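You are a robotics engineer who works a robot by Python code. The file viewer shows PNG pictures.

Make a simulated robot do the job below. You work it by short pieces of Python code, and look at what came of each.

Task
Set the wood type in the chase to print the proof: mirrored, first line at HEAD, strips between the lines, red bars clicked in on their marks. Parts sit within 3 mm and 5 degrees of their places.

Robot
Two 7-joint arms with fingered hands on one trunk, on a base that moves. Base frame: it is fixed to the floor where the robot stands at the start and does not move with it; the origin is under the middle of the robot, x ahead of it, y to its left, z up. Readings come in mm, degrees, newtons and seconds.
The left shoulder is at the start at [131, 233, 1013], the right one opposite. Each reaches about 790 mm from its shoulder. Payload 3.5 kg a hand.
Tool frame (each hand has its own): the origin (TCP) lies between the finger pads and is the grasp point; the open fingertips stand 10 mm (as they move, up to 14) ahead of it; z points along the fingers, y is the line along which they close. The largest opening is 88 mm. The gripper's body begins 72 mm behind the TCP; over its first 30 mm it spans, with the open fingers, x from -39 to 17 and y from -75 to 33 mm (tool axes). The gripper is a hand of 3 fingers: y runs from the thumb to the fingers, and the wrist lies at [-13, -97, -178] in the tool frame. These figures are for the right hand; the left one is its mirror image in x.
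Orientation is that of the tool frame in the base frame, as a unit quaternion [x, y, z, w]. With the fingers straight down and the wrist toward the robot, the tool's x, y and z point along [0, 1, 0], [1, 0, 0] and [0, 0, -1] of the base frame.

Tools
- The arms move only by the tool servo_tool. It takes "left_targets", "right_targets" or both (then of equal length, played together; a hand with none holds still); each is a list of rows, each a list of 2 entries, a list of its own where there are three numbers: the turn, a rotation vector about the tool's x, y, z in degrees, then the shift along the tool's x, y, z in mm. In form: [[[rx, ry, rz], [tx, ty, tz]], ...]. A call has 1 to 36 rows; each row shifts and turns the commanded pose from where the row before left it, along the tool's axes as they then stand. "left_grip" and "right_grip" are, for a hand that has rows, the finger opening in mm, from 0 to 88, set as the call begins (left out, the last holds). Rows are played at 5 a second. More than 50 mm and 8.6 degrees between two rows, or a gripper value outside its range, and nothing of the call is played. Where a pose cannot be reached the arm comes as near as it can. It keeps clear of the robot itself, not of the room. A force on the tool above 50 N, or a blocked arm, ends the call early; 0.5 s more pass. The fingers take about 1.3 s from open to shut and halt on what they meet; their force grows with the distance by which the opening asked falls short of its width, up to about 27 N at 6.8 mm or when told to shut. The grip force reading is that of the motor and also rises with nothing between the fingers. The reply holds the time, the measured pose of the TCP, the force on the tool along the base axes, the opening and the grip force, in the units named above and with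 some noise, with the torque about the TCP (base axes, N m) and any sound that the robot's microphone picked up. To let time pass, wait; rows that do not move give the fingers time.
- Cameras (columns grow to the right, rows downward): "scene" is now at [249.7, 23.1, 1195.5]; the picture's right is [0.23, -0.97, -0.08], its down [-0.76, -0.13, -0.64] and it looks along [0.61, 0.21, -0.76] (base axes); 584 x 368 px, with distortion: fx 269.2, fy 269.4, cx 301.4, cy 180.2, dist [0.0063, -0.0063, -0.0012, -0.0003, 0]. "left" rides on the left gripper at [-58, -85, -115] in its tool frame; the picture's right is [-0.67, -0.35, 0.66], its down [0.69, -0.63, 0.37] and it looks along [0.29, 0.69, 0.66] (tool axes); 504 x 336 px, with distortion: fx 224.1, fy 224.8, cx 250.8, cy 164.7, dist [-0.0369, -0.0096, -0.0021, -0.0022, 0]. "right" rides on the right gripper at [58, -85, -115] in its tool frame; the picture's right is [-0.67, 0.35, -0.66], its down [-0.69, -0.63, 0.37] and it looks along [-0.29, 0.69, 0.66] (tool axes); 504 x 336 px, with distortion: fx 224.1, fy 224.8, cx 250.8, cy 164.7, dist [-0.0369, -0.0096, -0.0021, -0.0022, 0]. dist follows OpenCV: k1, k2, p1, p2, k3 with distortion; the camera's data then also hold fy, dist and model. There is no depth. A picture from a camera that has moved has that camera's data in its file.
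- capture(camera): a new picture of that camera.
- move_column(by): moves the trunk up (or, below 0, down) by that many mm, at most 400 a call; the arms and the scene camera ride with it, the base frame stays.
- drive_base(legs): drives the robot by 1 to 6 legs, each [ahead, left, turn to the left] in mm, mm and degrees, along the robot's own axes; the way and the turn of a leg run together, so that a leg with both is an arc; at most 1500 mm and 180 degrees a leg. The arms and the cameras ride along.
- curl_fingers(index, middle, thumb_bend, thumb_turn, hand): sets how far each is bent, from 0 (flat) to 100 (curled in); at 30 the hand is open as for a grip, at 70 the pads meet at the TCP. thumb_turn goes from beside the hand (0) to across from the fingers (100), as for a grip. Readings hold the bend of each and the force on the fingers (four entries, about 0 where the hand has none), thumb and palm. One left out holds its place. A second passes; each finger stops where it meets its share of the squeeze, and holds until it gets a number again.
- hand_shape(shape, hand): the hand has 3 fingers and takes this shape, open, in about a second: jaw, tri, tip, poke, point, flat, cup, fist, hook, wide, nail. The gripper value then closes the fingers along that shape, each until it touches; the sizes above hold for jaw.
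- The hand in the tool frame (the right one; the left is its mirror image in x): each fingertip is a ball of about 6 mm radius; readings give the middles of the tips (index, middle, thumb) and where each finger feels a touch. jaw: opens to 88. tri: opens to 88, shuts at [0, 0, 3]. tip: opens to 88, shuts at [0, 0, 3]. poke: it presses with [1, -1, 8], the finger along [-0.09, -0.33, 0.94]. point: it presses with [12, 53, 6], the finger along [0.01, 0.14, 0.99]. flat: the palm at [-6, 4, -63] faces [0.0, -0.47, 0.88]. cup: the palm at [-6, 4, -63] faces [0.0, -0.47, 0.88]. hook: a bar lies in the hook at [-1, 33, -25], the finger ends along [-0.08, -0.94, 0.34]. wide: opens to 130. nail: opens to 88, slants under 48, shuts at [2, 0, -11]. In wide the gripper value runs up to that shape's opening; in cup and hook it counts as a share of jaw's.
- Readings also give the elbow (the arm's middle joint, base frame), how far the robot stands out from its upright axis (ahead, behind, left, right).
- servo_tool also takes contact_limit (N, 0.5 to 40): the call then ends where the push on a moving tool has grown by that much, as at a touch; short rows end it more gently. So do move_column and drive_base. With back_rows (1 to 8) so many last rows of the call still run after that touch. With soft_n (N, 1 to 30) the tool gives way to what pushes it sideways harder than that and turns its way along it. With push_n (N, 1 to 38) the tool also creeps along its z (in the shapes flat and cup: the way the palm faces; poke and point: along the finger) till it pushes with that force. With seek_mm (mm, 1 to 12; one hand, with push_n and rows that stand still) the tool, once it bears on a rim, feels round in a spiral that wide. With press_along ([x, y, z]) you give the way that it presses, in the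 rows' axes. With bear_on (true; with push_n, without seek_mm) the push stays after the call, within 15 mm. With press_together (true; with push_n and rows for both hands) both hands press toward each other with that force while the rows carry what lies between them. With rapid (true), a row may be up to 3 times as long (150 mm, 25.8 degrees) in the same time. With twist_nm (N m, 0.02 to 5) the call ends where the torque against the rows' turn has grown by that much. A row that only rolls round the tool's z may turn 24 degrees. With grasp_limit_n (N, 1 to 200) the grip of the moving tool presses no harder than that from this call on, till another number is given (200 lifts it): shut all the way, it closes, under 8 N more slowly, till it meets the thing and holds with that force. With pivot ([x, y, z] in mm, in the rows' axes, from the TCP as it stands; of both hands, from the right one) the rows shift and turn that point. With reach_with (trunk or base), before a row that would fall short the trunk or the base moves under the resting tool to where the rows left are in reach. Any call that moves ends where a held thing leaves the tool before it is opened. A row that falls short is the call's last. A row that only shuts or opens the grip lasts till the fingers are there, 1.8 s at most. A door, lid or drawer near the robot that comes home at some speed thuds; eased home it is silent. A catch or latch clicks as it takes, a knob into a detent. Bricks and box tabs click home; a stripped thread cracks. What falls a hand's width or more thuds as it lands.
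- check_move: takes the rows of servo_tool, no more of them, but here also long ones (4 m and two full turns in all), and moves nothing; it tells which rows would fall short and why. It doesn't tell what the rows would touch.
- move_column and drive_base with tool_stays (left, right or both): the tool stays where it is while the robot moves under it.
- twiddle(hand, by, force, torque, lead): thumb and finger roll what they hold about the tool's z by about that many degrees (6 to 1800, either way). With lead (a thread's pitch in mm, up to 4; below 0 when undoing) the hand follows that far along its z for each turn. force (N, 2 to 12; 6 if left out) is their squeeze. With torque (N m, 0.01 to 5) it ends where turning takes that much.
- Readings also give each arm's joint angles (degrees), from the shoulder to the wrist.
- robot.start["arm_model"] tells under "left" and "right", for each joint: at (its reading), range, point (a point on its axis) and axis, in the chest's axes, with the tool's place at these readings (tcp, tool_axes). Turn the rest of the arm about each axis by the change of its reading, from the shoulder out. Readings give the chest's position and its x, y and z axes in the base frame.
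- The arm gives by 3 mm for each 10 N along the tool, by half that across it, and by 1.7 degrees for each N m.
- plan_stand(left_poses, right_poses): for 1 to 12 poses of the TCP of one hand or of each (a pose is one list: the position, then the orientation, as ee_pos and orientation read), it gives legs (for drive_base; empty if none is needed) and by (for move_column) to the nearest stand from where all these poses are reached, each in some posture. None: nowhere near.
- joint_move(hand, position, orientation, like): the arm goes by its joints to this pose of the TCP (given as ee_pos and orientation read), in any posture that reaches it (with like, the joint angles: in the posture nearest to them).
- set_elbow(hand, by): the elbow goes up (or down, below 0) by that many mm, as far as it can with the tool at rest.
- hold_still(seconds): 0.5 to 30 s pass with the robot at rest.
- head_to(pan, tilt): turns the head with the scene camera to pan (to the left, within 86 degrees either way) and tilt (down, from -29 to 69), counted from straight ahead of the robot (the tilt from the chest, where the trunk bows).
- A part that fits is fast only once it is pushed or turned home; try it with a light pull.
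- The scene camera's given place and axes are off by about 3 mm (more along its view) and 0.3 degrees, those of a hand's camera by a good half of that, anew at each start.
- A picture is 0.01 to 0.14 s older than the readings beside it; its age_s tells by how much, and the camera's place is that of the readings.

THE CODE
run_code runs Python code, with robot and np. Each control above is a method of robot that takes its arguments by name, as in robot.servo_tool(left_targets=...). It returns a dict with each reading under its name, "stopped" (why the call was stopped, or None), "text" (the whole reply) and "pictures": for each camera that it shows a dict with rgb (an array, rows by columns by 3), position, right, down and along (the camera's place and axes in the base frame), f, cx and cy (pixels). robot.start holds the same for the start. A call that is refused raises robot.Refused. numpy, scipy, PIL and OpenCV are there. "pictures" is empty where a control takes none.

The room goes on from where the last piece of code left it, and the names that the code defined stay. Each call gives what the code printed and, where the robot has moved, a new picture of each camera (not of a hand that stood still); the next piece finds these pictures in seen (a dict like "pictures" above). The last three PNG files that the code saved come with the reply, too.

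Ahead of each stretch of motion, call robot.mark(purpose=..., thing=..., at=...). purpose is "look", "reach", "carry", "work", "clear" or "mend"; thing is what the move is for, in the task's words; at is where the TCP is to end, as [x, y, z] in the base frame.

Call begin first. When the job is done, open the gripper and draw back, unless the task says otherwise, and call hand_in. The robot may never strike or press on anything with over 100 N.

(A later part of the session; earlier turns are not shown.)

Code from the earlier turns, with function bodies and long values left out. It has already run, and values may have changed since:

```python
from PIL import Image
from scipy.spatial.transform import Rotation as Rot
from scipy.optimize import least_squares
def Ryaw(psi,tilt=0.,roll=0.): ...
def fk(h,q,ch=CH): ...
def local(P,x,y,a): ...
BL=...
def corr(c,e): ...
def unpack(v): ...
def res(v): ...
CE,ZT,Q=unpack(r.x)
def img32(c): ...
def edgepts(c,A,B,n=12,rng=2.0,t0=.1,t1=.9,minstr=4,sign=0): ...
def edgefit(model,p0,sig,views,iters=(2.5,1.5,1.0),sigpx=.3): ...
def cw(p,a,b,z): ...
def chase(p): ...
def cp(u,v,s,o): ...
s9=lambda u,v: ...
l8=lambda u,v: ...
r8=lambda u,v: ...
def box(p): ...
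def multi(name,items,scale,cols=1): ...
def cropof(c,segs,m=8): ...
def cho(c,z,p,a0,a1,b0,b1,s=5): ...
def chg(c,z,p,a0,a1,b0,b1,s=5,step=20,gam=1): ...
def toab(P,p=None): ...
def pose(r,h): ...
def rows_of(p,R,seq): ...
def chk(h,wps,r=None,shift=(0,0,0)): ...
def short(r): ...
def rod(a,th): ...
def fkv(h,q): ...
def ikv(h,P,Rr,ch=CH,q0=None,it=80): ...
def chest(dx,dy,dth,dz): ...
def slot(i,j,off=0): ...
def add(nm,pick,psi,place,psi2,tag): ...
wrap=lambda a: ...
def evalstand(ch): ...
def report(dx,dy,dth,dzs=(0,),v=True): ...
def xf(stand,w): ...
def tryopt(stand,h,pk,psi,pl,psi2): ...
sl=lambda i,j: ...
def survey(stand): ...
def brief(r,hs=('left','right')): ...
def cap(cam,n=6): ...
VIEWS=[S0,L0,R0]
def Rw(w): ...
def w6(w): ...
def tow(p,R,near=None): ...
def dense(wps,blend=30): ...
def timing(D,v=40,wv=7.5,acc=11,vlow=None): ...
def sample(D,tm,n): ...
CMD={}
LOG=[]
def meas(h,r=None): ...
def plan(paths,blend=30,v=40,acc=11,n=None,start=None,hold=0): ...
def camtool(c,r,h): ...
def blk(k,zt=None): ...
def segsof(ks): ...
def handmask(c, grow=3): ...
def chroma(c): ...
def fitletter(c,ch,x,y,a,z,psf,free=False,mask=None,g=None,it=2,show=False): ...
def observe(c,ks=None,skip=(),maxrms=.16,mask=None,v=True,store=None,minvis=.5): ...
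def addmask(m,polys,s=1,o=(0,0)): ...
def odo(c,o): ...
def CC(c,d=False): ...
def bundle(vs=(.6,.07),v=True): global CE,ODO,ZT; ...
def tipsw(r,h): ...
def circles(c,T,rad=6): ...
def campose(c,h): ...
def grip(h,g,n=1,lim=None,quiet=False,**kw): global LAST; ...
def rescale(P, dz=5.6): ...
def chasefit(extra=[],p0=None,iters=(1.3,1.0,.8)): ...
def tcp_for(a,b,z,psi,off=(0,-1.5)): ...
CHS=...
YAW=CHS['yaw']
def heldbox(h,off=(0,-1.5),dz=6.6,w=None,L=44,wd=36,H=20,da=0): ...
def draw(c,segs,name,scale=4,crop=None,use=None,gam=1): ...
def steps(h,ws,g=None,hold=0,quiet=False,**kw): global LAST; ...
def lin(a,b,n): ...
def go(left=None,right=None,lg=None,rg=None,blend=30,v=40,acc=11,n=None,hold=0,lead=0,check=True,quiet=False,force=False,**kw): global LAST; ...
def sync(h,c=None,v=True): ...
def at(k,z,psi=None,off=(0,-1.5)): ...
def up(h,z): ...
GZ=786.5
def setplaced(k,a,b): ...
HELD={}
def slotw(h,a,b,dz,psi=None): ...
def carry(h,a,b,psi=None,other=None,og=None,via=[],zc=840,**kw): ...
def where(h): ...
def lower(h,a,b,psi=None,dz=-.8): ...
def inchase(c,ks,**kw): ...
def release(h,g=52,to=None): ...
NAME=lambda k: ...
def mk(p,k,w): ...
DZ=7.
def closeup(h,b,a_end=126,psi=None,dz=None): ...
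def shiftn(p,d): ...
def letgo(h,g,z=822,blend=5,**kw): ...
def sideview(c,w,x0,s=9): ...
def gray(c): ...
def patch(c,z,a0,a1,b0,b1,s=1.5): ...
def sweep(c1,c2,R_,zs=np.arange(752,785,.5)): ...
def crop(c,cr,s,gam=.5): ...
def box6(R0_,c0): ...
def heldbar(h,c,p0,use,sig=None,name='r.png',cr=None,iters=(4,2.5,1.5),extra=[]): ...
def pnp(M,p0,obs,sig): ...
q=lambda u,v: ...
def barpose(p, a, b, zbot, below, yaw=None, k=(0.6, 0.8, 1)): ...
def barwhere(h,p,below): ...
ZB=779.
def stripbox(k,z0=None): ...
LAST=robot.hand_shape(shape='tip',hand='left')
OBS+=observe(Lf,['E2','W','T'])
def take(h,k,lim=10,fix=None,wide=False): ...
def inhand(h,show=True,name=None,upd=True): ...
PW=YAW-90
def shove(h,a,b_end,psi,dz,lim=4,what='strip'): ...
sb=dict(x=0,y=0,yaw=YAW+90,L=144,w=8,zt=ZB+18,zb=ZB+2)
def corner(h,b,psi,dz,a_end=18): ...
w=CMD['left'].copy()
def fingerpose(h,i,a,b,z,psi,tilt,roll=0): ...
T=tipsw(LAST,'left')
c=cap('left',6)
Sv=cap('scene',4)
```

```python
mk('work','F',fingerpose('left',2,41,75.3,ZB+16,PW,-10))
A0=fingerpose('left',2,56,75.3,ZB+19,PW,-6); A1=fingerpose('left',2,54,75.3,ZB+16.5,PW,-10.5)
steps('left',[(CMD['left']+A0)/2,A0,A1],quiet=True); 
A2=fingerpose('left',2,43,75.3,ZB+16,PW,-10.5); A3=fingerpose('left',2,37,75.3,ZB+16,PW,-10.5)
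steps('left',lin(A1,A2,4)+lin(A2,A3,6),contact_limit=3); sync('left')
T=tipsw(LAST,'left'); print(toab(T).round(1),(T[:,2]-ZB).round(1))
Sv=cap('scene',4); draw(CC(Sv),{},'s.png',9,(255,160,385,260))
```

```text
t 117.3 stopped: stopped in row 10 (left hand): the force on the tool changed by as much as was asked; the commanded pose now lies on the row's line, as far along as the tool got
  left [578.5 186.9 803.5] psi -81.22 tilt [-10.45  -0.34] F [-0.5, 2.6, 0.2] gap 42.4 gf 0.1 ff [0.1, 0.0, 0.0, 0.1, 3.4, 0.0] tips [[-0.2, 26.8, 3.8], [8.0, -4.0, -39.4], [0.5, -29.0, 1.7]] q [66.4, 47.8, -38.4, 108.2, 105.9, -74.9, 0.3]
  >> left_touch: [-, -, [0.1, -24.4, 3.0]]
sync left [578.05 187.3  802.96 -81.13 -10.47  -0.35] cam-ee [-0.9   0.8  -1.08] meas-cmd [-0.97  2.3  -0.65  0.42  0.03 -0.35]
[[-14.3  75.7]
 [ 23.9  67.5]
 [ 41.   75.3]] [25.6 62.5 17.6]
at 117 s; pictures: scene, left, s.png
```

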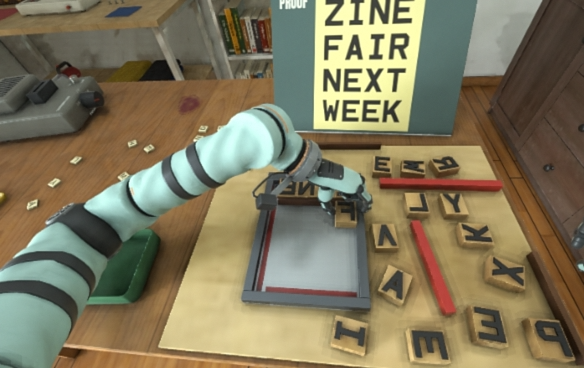

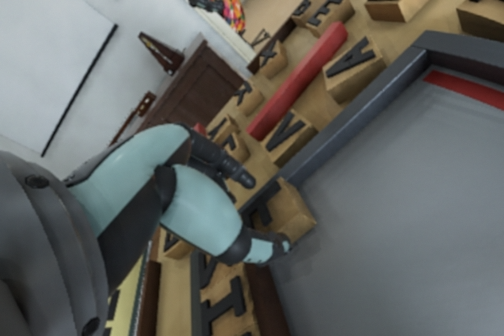

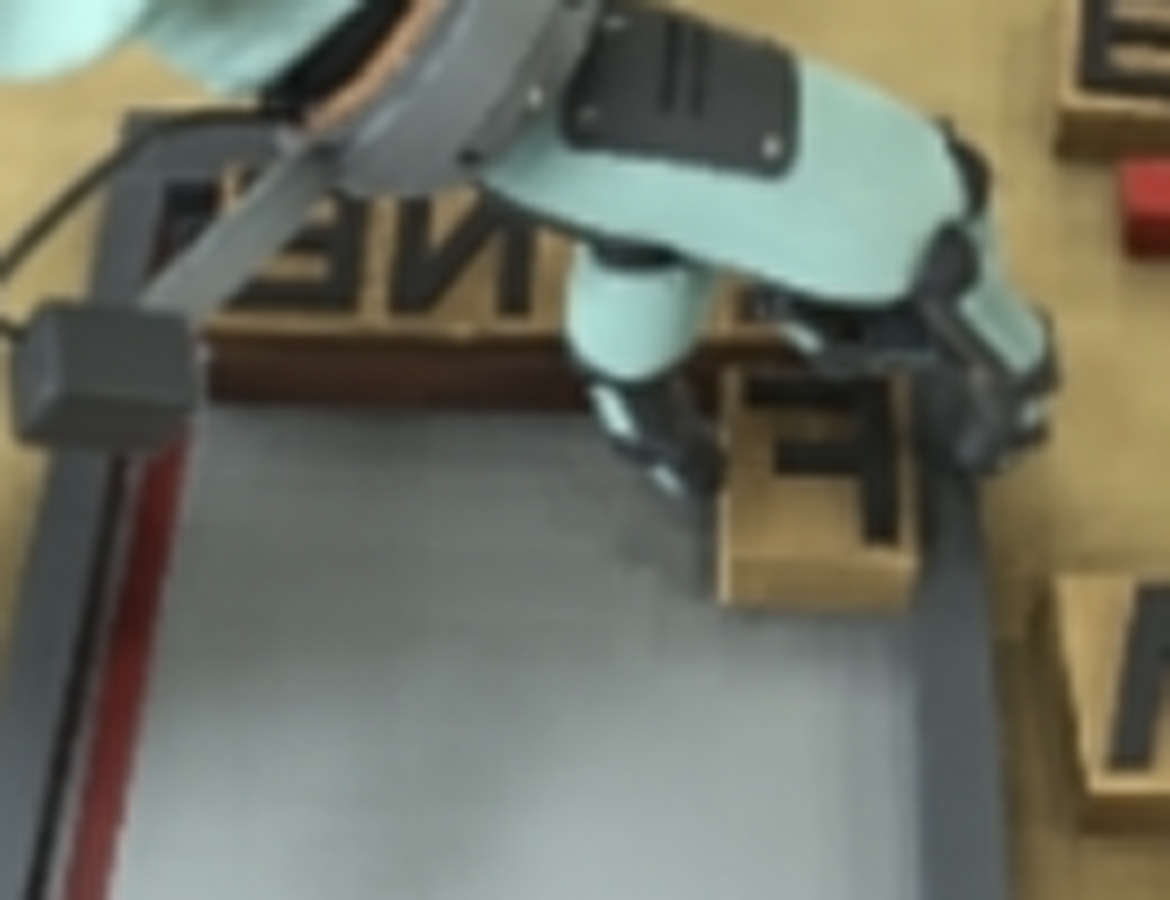

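```python
setplaced('F',18,75)
def tipat(k,z=None,psi=None,h='left'): return at(k,GZ if z is None else z,psi,off=(-.4 if h=='left' else .4,-1))
w=CMD['left'].copy(); w[:3]-=Ryaw(PW)[:,1]*3
t=tipat('A'); mk('reach','A',t)
go(left=[(w[0],w[1],w[2]+4,w[3],-10,0),(w[0],w[1],845,w[3],-4,0),(t[0],t[1],845,t[3]),t],lg=53,blend=[3,22,22]); sync('left')
Sv=cap('scene',4); inchase(Sv,['Z','I1','N1','E1','F'])
```

```text
t 121.2 stopped: None
  left [473.8 104.6 787. ] psi -18.14 tilt [-0.04  0.25] F [0.2, 0.0, -0.2] gap 52.2 gf 0.0 ff [0.0, 0.1, 0.0, 0.1, 0.1, 0.0] tips [[-0.6, 31.7, 3.0], [8.0, -4.0, -39.4], [-0.1, -32.4, 2.9]] q [97.5, 30.9, -77.2, 128.5, 83.7, -118.5, 137.9]
   rows 14
sync left [473.03 104.15 786.34 -17.94  -0.07   0.28] cam-ee [-1.53 -0.9  -1.32] meas-cmd [ 0.44 -0.68 -0.16 -0.14 -0.07  0.28]
{'Z': ([18.5, 22.6], -0.2), 'I1': ([54.5, 22.5], 0.3), 'N1': ([90.6, 22.7], -0.6), 'F': ([18.2, 75.2], 0.9)} not fitted: ['E1']
at 121 s; pictures: scene, left
```

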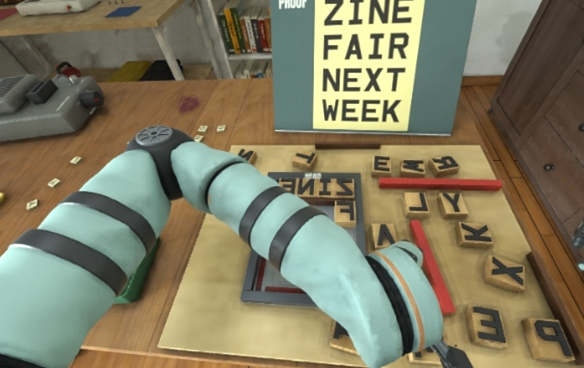

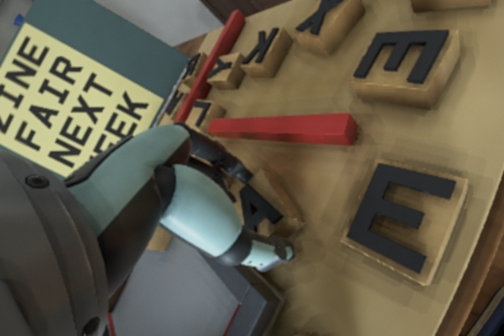

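```python
La=cap('left',8); OBS+=observe(La,['E3','E4','X','K']); VIEWS.append(La)
take('left','A')
carry('left',57.3,96); c=inhand('left'); where('left')
```

```text
E3:[-1.1, -0.1, -0.2] 0.16 BAD | E4:[-1.5, 0.5, 0.2] 0.13 | X:[-2.5, 1.4, -0.4] 0.08 | K:[-3.0, 0.5, 0.4] 0.07 | 
t 122.7 stopped: None
  left [473.9 104.6 786.9] psi -18.14 tilt [-0.04  0.25] F [-0.6, -0.5, 0.5] gap 38.6 gf 10.0 ff [8.9, 0.0, 0.0, 0.0, 8.9, 0.1] tips [[0.5, 24.9, 3.0], [6.6, -2.9, -44.6], [-0.7, -26.8, 1.2]] q [97.5, 30.9, -77.2, 128.5, 83.7, -118.5, 137.9]
  >> left_mean force: [0.11, -0.32, -0.14]
  >> left_touch: [[-0.4, 20.9, 3.2], -, [-0.4, -23.7, 1.5]]
  >> right_mean force: [0.1, -0.11, 0.06]
held {'k': 'A', 'off': (0.11201950179957487, -0.9500000000000011), 'hz': 14.34018564800158, 'wide': False} was at y -1.6
t 124.9 stopped: None
  left [553.  228.6 820.8] psi 8.60 tilt [ 0.34 -0.14] F [-0.6, -0.3, 0.1] gap 38.3 gf 10.1 ff [8.9, 0.0, 0.0, 0.1, 8.9, 0.1] tips [[0.5, 24.9, 3.0], [7.3, -1.5, -48.6], [-0.7, -26.8, 1.2]] q [99.8, 53.1, -74.9, 129.5, 94.1, -119.2, 146.6]
  >> left_touch: [[0.6, 20.6, 3.2], -, [0.6, -22.6, 2.9]]
   rows 9
sync left [552.08 229.19 820.8    8.63   0.42  -0.09] cam-ee [-1.83  1.18 -0.01] meas-cmd [-0.69  1.22  0.46  0.18  0.42 -0.09]
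in hand: off [0.47 0.36] was [ 0.11 -0.95] yaw 0.26 ['0:mB n8 +0.08/0.17', '0:mT n5 +0.03/0.31', '0:sB n3 -0.39/0.09', '0:sT n2 +0.50/0.11']
block a,b [58.79 95.85] over bed 27.46 yaw 0.18
at 125 s; pictures: scene, left, l.png
```

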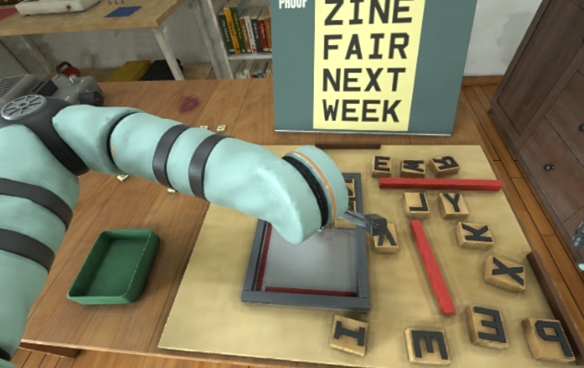

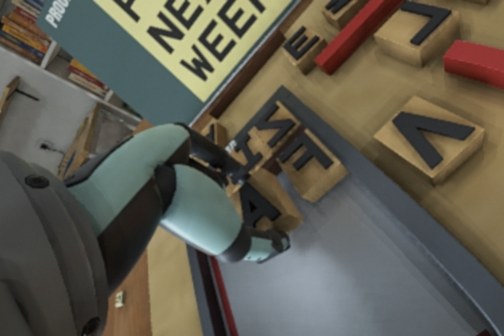

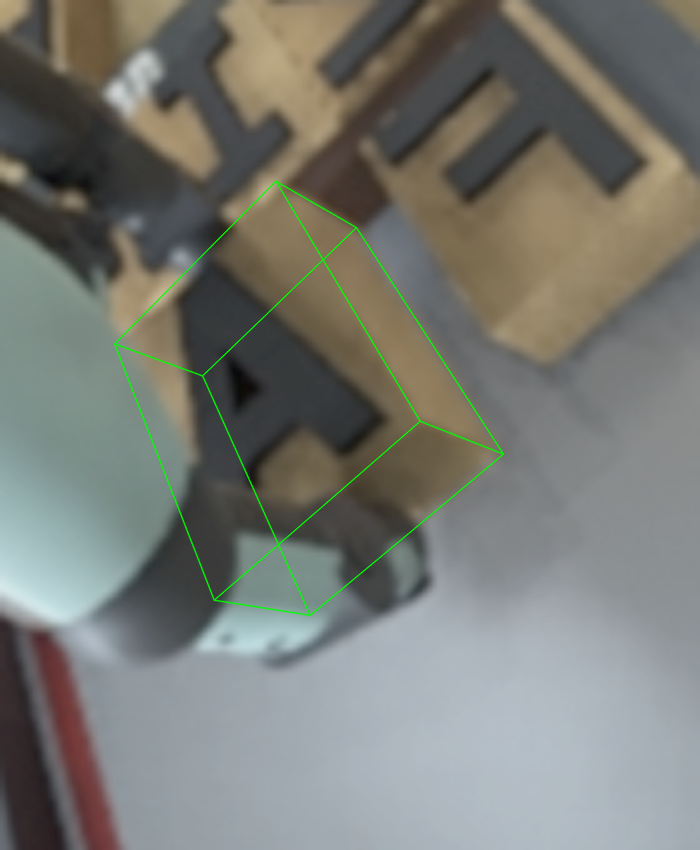

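```python
from PIL import Image
cs=cap('scene',6); cl=cap('left',4); cr=cap('right',4)
def sv(c,name,s=2):
    im=Image.fromarray(np.clip(c['rgb'],0,255).astype(np.uint8)); im.resize((im.width*s,im.height*s),Image.LANCZOS).save(name)
sv(cs,'s.png',3); sv(cl,'l.png',3); sv(cr,'r.png',2)
print(where('left'))
```

```text
block a,b [58.79 95.85] over bed 27.46 yaw 0.18
[58.78869785 95.84699075]
at 125 s; pictures: s.png, l.png, r.png
```

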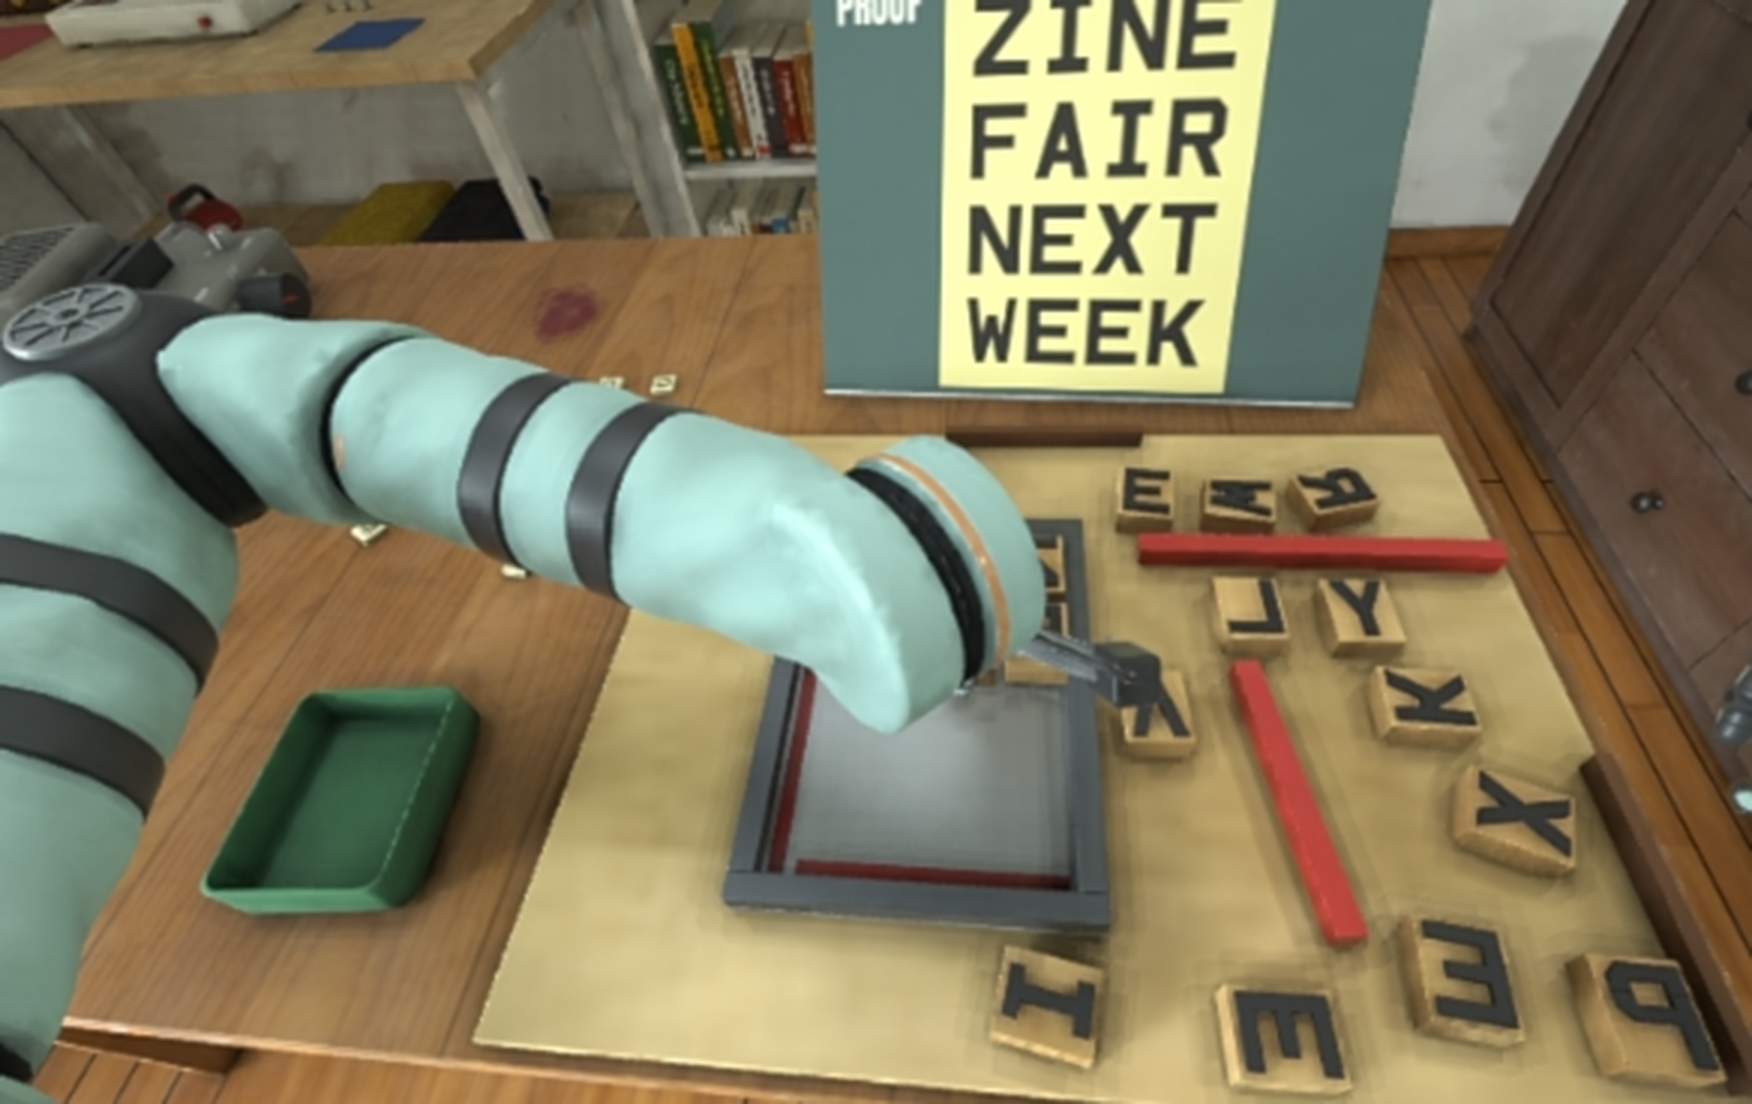

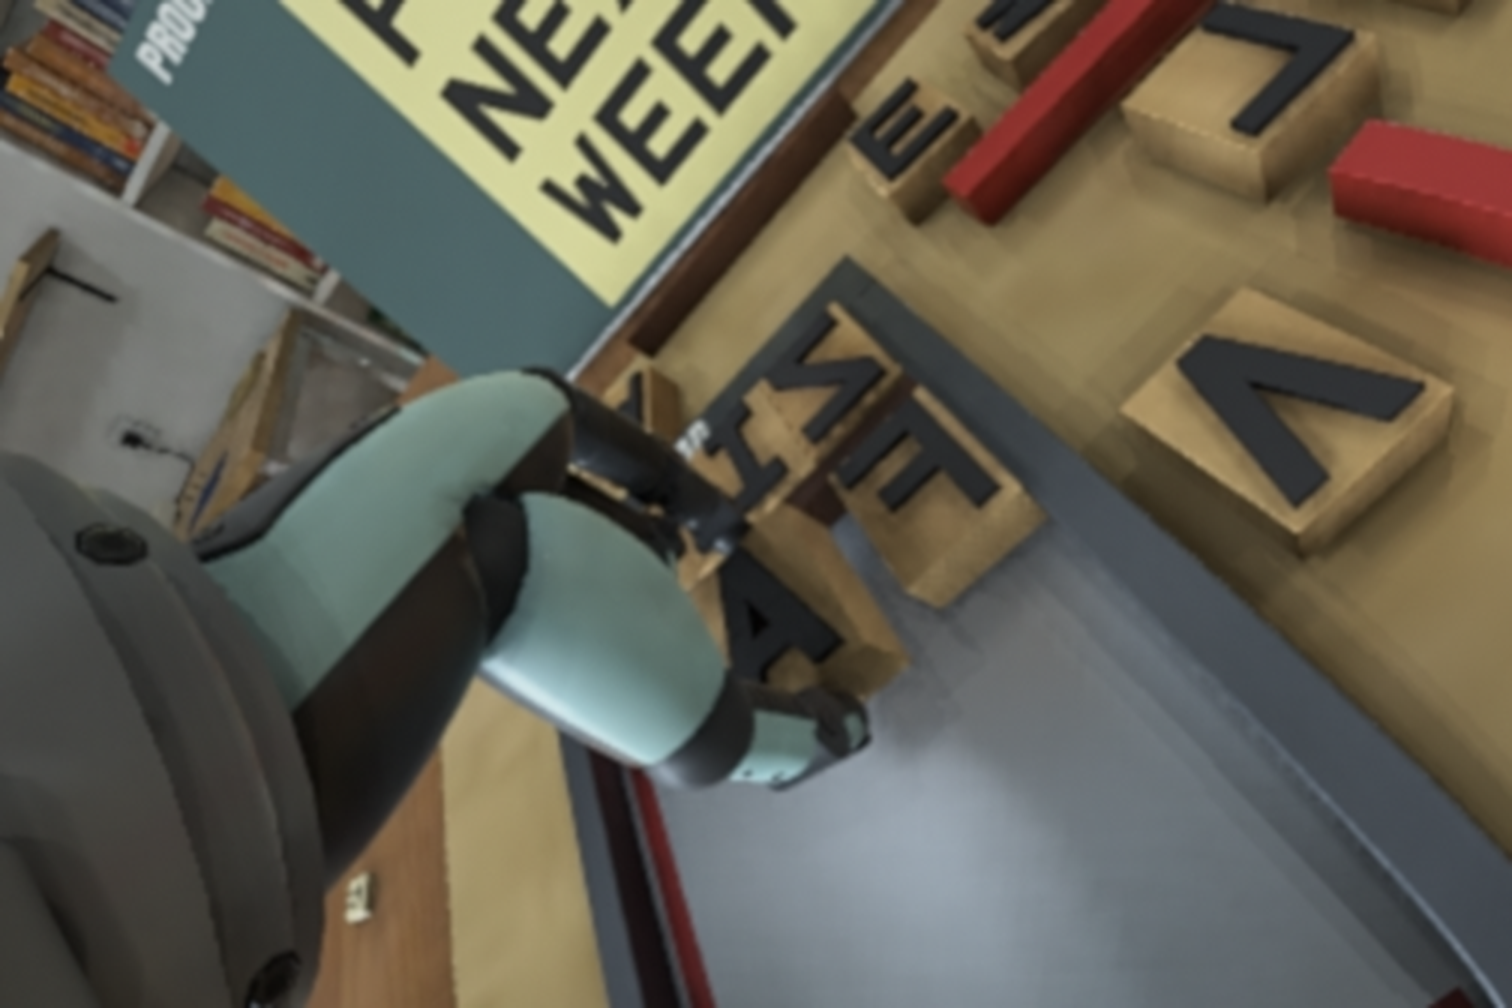

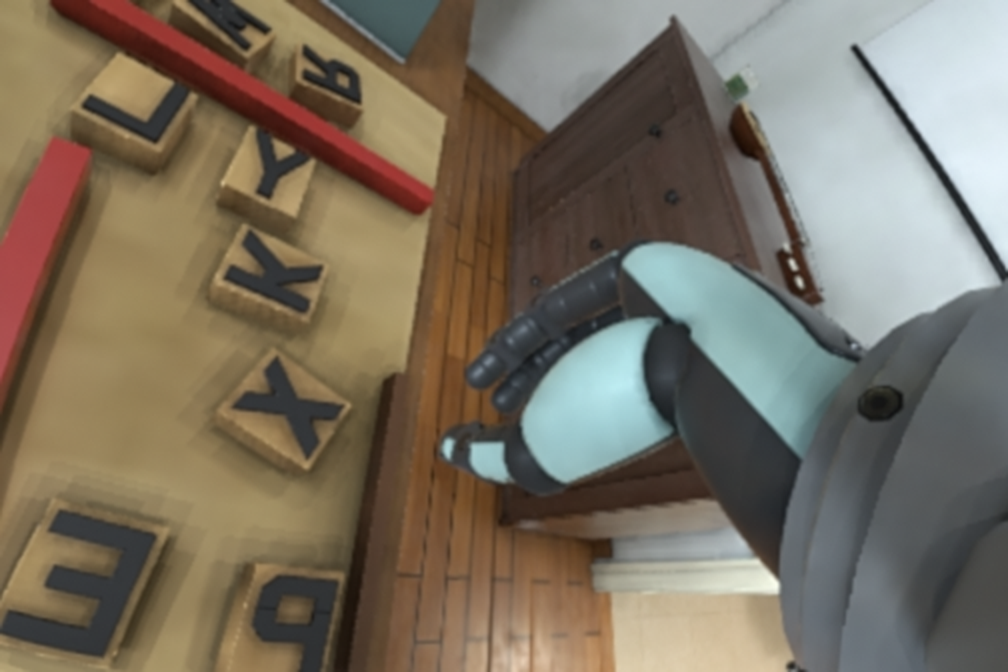

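```python
ab=lower('left',57.3,96)
c=cap('left',4); draw(CC(c),{**box(heldbox('left',HELD['left']['off'],23-HELD['left']['hz'])),**box(blk('F',ZT+DZ))},'l.png',5,(204,100,380,300),gam=.7)
```

```text
t 126.4 stopped: None
  left [552.9 227.1 792.4] psi 8.19 tilt [-0.32 -0.02] F [0.7, -1.0, 4.1] gap 38.3 gf 9.9 ff [9.3, 0.0, 0.0, 0.0, 9.0, 0.0] tips [[-0.3, 24.1, 3.9], [7.3, -1.5, -48.6], [-1.0, -27.7, 2.5]] q [94.8, 51.1, -75.5, 128.9, 88.0, -119.4, 146.3]
  >> left_touch: [[-0.2, 21.1, 3.4], -, [-1.8, -22.8, 1.4]]
   rows 5
sync left [552.66 227.27 792.71   8.08  -0.24  -0.05] cam-ee [-0.47  0.35  0.61] meas-cmd [ 0.51 -0.42  0.17 -0.37 -0.24 -0.05]
block a,b [56.81 95.55] over bed -0.63 yaw -0.37
at 126 s; pictures: scene, left, l.png
```

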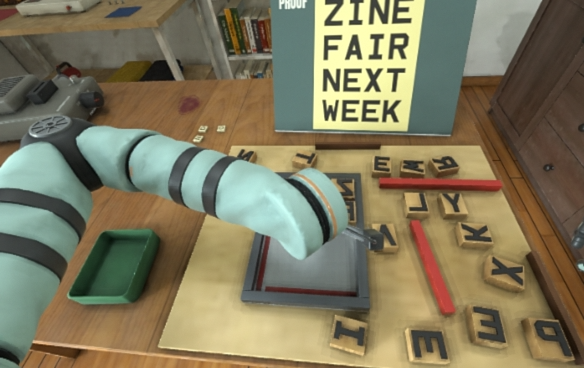

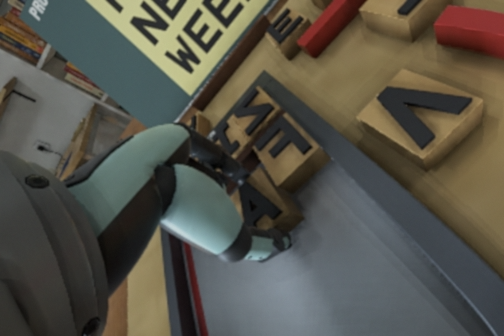

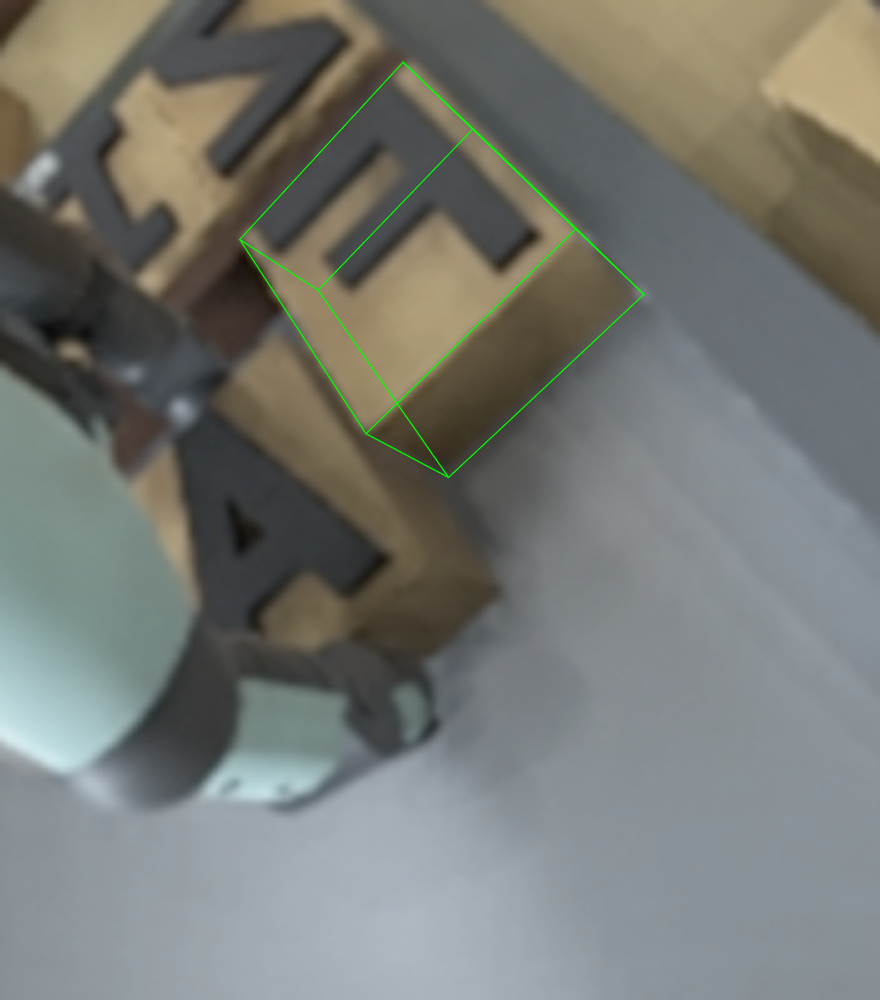

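```python
for psi in (88.2,-91.8):
    t=tcp_for(96,96,795,YAW)
    r=chk('right',[tipat('I2',860,psi,'right'),tipat('I2',GZ,psi,'right'),tipat('I2',840,psi,'right'),(t[0],t[1],840,YAW),t],shift=(0,0,0))
    print(psi,r['text'][:700]); print()
print(LAST['right_joint angles'] if 'right_joint angles' in LAST else None, [ (j['range']) for j in robot.start['arm_model']['right']['joints']] if 'joints' in robot.start['arm_model']['right'] else robot.start['arm_model']['right'].keys())
print(toab(BL['I2']),toab(BL['E3']),toab(BL['R']),toab(BL['W']))
```

```text
88.2 right hand would fall short: row 1, 2, 3, 4, 5, 6 (row 1: joint 3, 4 at its end (1 is at the shoulder); short by 138.0 mm and 51.0 degrees; the last pose is in reach with the trunk moved by 100.0 mm; with reach_with the robot looks for a place from which the rows are in reach)
right fingertips at the last pose, as now bent (base frame): [[560.0, 274.0, 791.0], [562.0, 260.0, 791.0], [534.0, 265.0, 791.0]]

-91.8 right hand would fall short: row 1, 2, 3, 4, 5, 6 (row 1: joint 3, 4 at its end (1 is at the shoulder); short by 271.0 mm and 73.0 degrees; the last pose is in reach with the trunk moved by 100.0 mm; with reach_with the robot looks for a place from which the rows are in reach)
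right fingertips at the last pose, as now bent (base frame): [[560.0, 274.0, 791.0], [562.0, 260.0, 791.0], [534.0, 265.0, 791.0]]

[166.7, 81.7, -147.8, 144.3, -135.1, 71.4, -91.1] dict_keys(['at', 'range', 'point', 'axis', 'slides', 'tcp', 'tool_axes'])
[ 15.2243372  263.86191187] [-83.50152126 269.85895615] [-179.27342065  -49.56083362] [-117.91547132  -41.44586776]
at 126 s; pictures: scene
```

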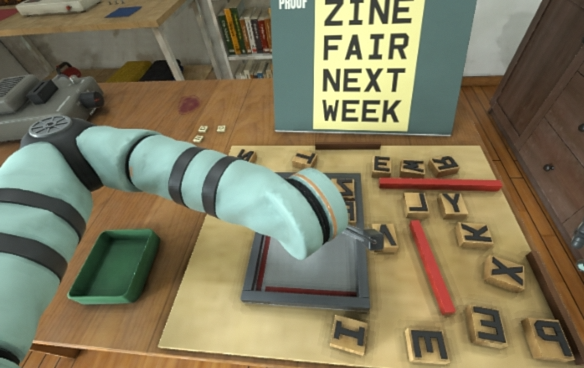

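```python
am=robot.start['arm_model']
for h in ('left','right'):
    print(h); 
    for k,v in am[h].items(): print('  ',k,v)
print([k for k in LAST.keys()])
print(LAST['text'])
qs=[]
for cmd,r in LOG:
    if 'right_joint angles' in r:
        q=r['right_joint angles']
        if not qs or np.abs(np.array(q)-qs[-1]).max()>8: qs.append(np.array(q)); print(r['time'],r['right_ee_pos'],np.round(cmd['right'][3:],0),q,r.get('right_elbow'))
```

```text
left
   at [101.57, 95.43, -34.54, 116.67, 136.28, -120.68, 91.0]
   range [[-66.0, 170.0], [-23.0, 147.0], [-147.0, 147.0], [2.0, 144.0], [-164.0, 164.0], [-164.0, 164.0], [-172.0, 172.0]]
   point [[35.6, 172.2, 0.3], [55.0, 232.6, 23.3], [72.9, 315.9, 53.1], [125.5, 499.5, 147.0], [158.0, 449.2, 222.0], [205.9, 302.3, 339.9], [251.7, 302.3, 309.3]]
   axis [[0.0014, -0.9551, -0.2962], [-0.2043, -0.2902, 0.9349], [-0.1981, -0.923, -0.3298], [0.9055, -0.0435, -0.422], [-0.2464, 0.7559, -0.6066], [-0.8966, 0.0143, -0.4425], [-0.8318, -0.0009, 0.5551]]
   slides [False, False, False, False, False, False, False]
   tcp [356.1, 289.7, 204.0]
   tool_axes [[-0.001, 1.0, 0.0002], [0.9439, 0.0008, 0.3302], [0.3302, 0.0005, -0.9439]]
right
   at [144.44, 65.99, -72.64, 117.85, -120.46, 117.33, -134.99]
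   range [[-66.0, 170.0], [-23.0, 147.0], [-147.0, 147.0], [2.0, 144.0], [-164.0, 164.0], [-164.0, 164.0], [-172.0, 172.0]]
   point [[35.7, -173.8, 0.1], [47.2, -230.5, 34.6], [81.5, -281.2, 101.0], [166.6, -375.6, 271.6], [176.4, -288.2, 309.9], [171.5, -95.6, 335.8], [217.2, -95.5, 305.3]]
   axis [[-0.001, -0.9556, 0.2948], [0.8158, -0.1712, -0.5524], [0.3802, -0.5609, 0.7354], [-0.9087, -0.0782, 0.4101], [-0.0251, 0.9908, 0.1334], [0.0753, 0.6127, -0.7867], [0.8316, 0.0009, -0.5555]]
   slides [False, False, False, False, False, False, False]
   tcp [321.6, -82.7, 199.9]
   tool_axes [[-0.0007, 1.0, 0.0006], [0.944, 0.0005, 0.3298], [0.3298, 0.0008, -0.944]]
['stopped', 'text', 'time', 'left_ee_pos', 'left_orientation', 'left_ft_force', 'left_torque', 'left_finger_gap', 'left_grasp_force', 'left_shape', 'left_bend', 'left_finger forces', 'left_fingertips', 'left_touch', 'left_joint angles', 'left_elbow', 'right_ee_pos', 'right_orientation', 'right_ft_force', 'right_torque', 'right_finger_gap', 'right_grasp_force', 'right_shape', 'right_bend', 'right_finger forces', 'right_fingertips', 'right_joint angles', 'right_elbow', "left joints allow a turn about the tool's z of", 'trunk travel left (down, up)', 'robot x, y, heading', 'stands out', 'chest position', 'chest axes', 'head pan, tilt', 'pictures']
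time: 126.4
left_ee_pos: [552.9, 227.1, 792.4]
left_orientation: [0.655, 0.756, 0.002, 0.002]
left_ft_force: [0.7, -1.0, 4.1]
left_torque: [0.02, 0.0, -0.01]
left_finger_gap: 38.3
left_grasp_force: 9.9
left_shape: tip
left_bend: [53.0, 100.0, 52.0, 99.0]
left_finger forces: [9.3, 0.0, 0.0, 0.0, 9.0, 0.0]
left_fingertips: [[-0.3, 24.1, 3.9], [7.3, -1.5, -48.6], [-1.0, -27.7, 2.5]]
left_touch: [[-0.2, 21.1, 3.4], -, [-1.8, -22.8, 1.4]]
left_joint angles: [94.8, 51.1, -75.5, 128.9, 88.0, -119.4, 146.3]
left_elbow: [463.5, 509.9, 995.4]
right_ee_pos: [514.7, -91.0, 879.3]
right_orientation: [0.802, 0.598, 0.0, -0.004]
right_ft_force: [-0.2, 0.1, 0.3]
right_torque: [-0.01, 0.01, 0.01]
right_finger_gap: 15.4
right_grasp_force: 0.0
right_shape: jaw
right_bend: [63.0, 64.0, 63.0, 100.0]
right_finger forces: [0.0, 0.0, 0.0, 0.0, 0.0, 0.0]
right_fingertips: [[4.7, 12.8, 2.9], [-9.3, 13.4, 3.3], [-0.1, -13.7, 3.3]]
right_joint angles: [166.7, 81.7, -147.8, 144.3, -135.1, 71.4, -91.1]
right_elbow: [300.1, -293.1, 1210.8]
left joints allow a turn about the tool's z of: [180.0, -20.0]
trunk travel left (down, up): [-102.0, 352.0]
robot x, y, heading: [63.9, 151.0, -0.2]
stands out: [536.0, 256.0, 423.0, 517.0]
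chest position: [131.0, 149.4, 1011.6]
chest axes: [[0.9461, -0.0018, -0.3238], [0.0021, 1.0, 0.0007], [0.3238, -0.0013, 0.9461]]
head pan, tilt: [14.3, 31.5]
6.7 [745.2, -49.1, 826.0] [-103.    0.    0.] [115.6, 27.4, -105.3, 37.6, -135.9, 132.2, -96.3] [494.2, -72.2, 1048.1]
14.5 [613.7, 200.8, 813.3] [8. 0. 0.] [116.2, 34.9, -90.5, 102.7, -145.7, 85.8, -111.2] [487.9, -105.5, 1071.2]
23.4 [607.0, -73.7, 785.7] [17.  0.  0.] [98.7, 84.9, -90.4, 123.7, -138.6, 54.5, -132.6] [355.1, -331.8, 1061.6]
28.2 [606.6, 237.8, 817.3] [8. 0. 0.] [118.3, 28.3, -89.9, 97.7, -145.2, 87.9, -111.2] [488.6, -69.9, 1066.9]
35.0 [558.7, -120.1, 876.6] [-10.   0.   0.] [110.1, 96.7, -86.9, 136.5, -139.4, 83.1, -121.4] [300.0, -350.4, 1105.0]
73.7 [599.6, 105.0, 998.0] [ 0.  0. 90.] [60.6, 66.5, -36.1, 126.8, -154.0, 21.6, -48.0] [360.8, -318.8, 931.7]
75.9 [603.5, 162.3, 1000.8] [ 0.  0. 90.] [62.7, 50.1, -34.2, 124.0, -156.9, 35.6, -61.7] [399.3, -257.5, 879.1]
85.3 [544.7, 245.1, 811.8] [3. 0. 0.] [121.8, 24.5, -92.3, 106.4, -147.4, 96.3, -98.3] [483.9, -43.3, 1084.9]
86.7 [542.2, 246.9, 798.5] [15. -3.  1.] [119.5, 27.0, -93.9, 110.6, -152.6, 88.2, -100.4] [485.2, -62.3, 1075.9]
94.6 [514.0, -90.3, 878.5] [-17.   0.   0.] [166.9, 81.8, -147.8, 144.3, -134.9, 71.4, -91.2] [297.5, -294.4, 1210.8]
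at 126 s; pictures: none, as the robot has not moved
```

```python
def fk(h,q,chest=None):
    m=am[h]; P=np.array(m['point'],float); A=np.array(m['axis'],float); dq=np.radians(np.array(q)-m['at'])
    R=np.eye(3); t=np.zeros(3); pts=[]
    for i in range(7):
        pts.append(R@P[i]+t); Ri=Rot.from_rotvec(A[i]/np.linalg.norm(A[i])*dq[i]*SG[h]).as_matrix(); t=R@(P[i]-Ri@P[i])+t; R=R@Ri
    Cp,CR=chest or (np.array(LAST['chest position']),np.array(LAST['chest axes']).T)
    return Cp+CR@(R@np.array(m['tcp'])+t),CR@R@np.array(m['tool_axes']).T,Cp+np.array(pts)@CR.T
SG={'left':1,'right':1}
for h in('left','right'):
    p,R,pts=fk(h,LAST[h+'_joint angles']); print(h,p.round(1),LAST[h+'_ee_pos'],R.round(2).tolist(),pts.round(0).tolist())
print([(r['time'],r['chest position'],r['chest axes'][0]) for c,r in LOG[::8]])
```

```text
left [549.2 226.5 796.8] [552.9, 227.1, 792.4] [[-0.14, 0.99, 0.01], [0.99, 0.14, -0.0], [-0.0, 0.01, -1.0]] [[165.0, 322.0, 1000.0], [191.0, 383.0, 1014.0], [268.0, 429.0, 1010.0], [464.0, 512.0, 997.0], [479.0, 417.0, 987.0], [450.0, 226.0, 974.0], [483.0, 230.0, 930.0]]
right [511.  -92.8 882.2] [514.7, -91.0, 879.3] [[0.29, 0.96, -0.0], [0.96, -0.29, 0.01], [0.01, -0.0, -1.0]] [[164.0, -24.0, 1000.0], [181.0, -80.0, 1034.0], [208.0, -147.0, 1088.0], [300.0, -295.0, 1211.0], [355.0, -229.0, 1168.0], [415.0, -79.0, 1060.0], [446.0, -88.0, 1016.0]]
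[(6.7, [133.3, 151.3, 1008.2], [0.9446, -0.0023, -0.3282]), (24.5, [130.7, 149.7, 1011.4], [0.9454, -0.002, -0.3258]), (42.8, [129.8, 150.0, 1015.1], [0.9478, -0.0018, -0.3188]), (57.6, [131.7, 149.5, 1013.5], [0.9465, -0.0019, -0.3227]), (73.7, [131.4, 150.9, 1012.7], [0.9466, -0.002, -0.3224]), (91.1, [132.5, 150.8, 1011.5], [0.9459, -0.0025, -0.3243]), (113.6, [131.6, 150.2, 1012.3], [0.9462, -0.002, -0.3237])]
at 126 s; pictures: none, as the robot has not moved
```

```python
def chk2(paths,blend=30,**kw):
    rows=plan(paths,blend,**kw); t=robot.check_move(**rows)['text']; 
    return len(list(rows.values())[0]),[l.replace('; with reach_with the robot looks for a place from which the rows are in reach','') for l in t.split('\n') if 'fingertips' not in l]
Lp=[up('left',835),(600,430,850,YAW)]
for psi in(88.2,-91.8):
    for via in([],[(520,40,860,psi*.3)],[(540,60,850,20 if psi>0 else -50),(470,150,840,psi)]):
        print(psi,via,chk2(dict(left=Lp,right=via+[tipat('I2',825,psi,'right')])))
def ik(h,w,q0,wt=.02,chest=None):
    w=w6(w); Rt=Rw(w); rg=np.array(am[h]['range'])
    def f(q):
        p,R,_=fk(h,q,chest); return np.r_[p-w[:3],np.degrees(Rot.from_matrix(R.T@Rt).as_rotvec())*3,(q-q0)*wt]
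    r=least_squares(f,np.clip(q0,rg[:,0]+1,rg[:,1]-1),bounds=(rg[:,0],rg[:,1])); return r.x,np.abs(r.fun[:6]).max(),fk(h,r.x,chest)[2]
q0=np.array([118,30,-90,100,-145,88,-111.])
for w in[tipat('I2',GZ,88.2,'right'),tipat('I2',GZ,-91.8,'right'),tcp_for(96,96,793,YAW),tipat('R',GZ,None,'right'),tipat('X',GZ,None,'right'),tipat('K',GZ,None,'right')]:
    q,e,pts=ik('right',w,q0); print(np.round(w),q.round(0),round(e,1),pts[3].round(0))
```

```text
88.2 [] (17, ['right hand would fall short: row 2, 3, 4, 5 (row 2: joint 3, 4 at its end (1 is at the shoulder); short by 11.0 mm and 4.0 degrees; another posture of the arm reaches the last pose)'])
88.2 [(520, 40, 860, 26.46)] (17, ['every row is in reach'])
88.2 [(540, 60, 850, 20), (470, 150, 840, 88.2)] (19, ['every row is in reach'])
-91.8 [] (13, ['right hand would fall short: row 2, 3, 4, 5, 6 (row 2: joint 3, 4 at its end (1 is at the shoulder); short by 15.0 mm and 4.0 degrees; the last pose is in reach with the trunk moved by -50.0 mm)'])
-91.8 [(520, 40, 860, -27.54)] (15, ['every row is in reach'])
-91.8 [(540, 60, 850, -50), (470, 150, 840, -91.8)] (15, ['every row is in reach'])
[392. 163. 786.  88.] [ 114.   51.  -98.  138. -130.   41. -153.] 0.0 [ 467. -191. 1076.]
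[392. 161. 786. -92.] [ 110.   13.  -84.  107. -136.  149.  -30.] 0.0 [ 483.   -7. 1013.]
[548. 266. 793.   8.] [ 118.   21.  -92.  100. -149.   93. -103.] 0.0 [ 485.  -32. 1060.]
[731.  14. 786. -67.] [ 112.   33.  -98.   65. -142.  113.  -93.] 0.0 [ 491. -102. 1044.]
[ 520.  -51.  786. -103.] [ 110.   55.  -95.  114. -136.  136.  -47.] 0.0 [ 460. -215. 1062.]
[578. -18. 786. -84.] [ 114.   48.  -99.  105. -140.  129.  -63.] 0.0 [ 473. -176. 1072.]
at 126 s; pictures: scene
```

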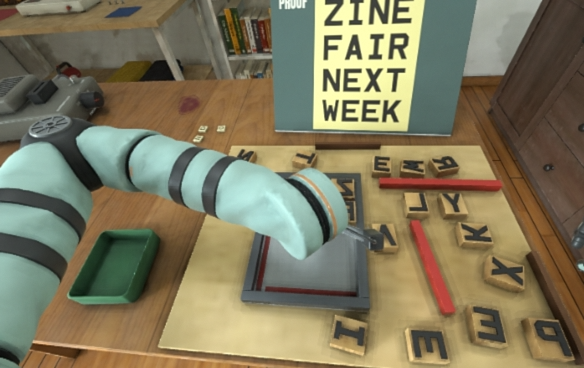

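```python
setplaced('A',*ab)
Lp=[up('left',835),(625,470,850,YAW)]
release('left',50.5,to=Lp[-1])
mk('reach','I2',tipat('I2',GZ,-91.8,'right'))
LAST=robot.hand_shape(shape='tip',hand='right')
go(left=Lp,right=[(520,40,860,-30),tipat('I2',850,-91.8,'right'),tipat('I2',818,-91.8,'right')],rg=58,blend={'left':20,'right':40})
sync('right')
cs=cap('scene',6); inchase(cs,['Z','I1','N1','E1','F','A'])
c=cap('right',5); s={}; observe(c,['I2','E3','E4','V'],store=s)
draw(CC(c),{**segsof(['I2']),**circles(CC(c),tipsw(LAST,'right')[[0,2]])},'r.png',4,(100,80,330,300),gam=.7)
```

```text
t 133.1 stopped: None
  left [624.8 471.2 848.5] psi 8.44 tilt [ 0.11 -0.4 ] F [0.8, -0.8, 0.4] gap 51.2 gf 0.1 ff [0.0, 0.0, 0.1, 0.0, 0.0, 0.1] tips [[0.4, 30.9, 2.2], [7.2, -2.9, -40.0], [-0.5, -32.6, 3.1]] q [76.8, 92.3, -55.6, 119.8, 85.5, -78.5, 87.1]
  right [392.2 161.3 819.3] psi -91.49 tilt [-0.23  0.12] F [0.5, 0.2, -0.7] gap 57.6 gf 0.0 ff [0.0, 0.0, 0.0, 0.1, 0.1, 0.1] tips [[-0.4, 35.3, 3.6], [-8.4, -2.8, -39.3], [-0.4, -35.9, 2.3]] q [134.5, 15.6, -97.1, 109.1, -96.7, 115.1, -16.2]
   rows 15
sync right [391.7  161.26 819.06 -91.68  -0.1    0.04] cam-ee [-1.   -0.07 -0.49] meas-cmd [ 0.17  0.6   1.06  0.12 -0.1   0.04]
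{} not fitted: ['Z', 'I1', 'N1', 'E1', 'F', 'A']
I2:[-0.6, 1.1, -0.4] 0.15 | E3:[-0.1, 0.9, -0.2] 0.14 | E4:[-0.5, 1.1, -0.0] 0.12 | V:[-1.2, 0.8, 0.3] 0.07 |
at 133 s; pictures: scene, right, left, r.png
```

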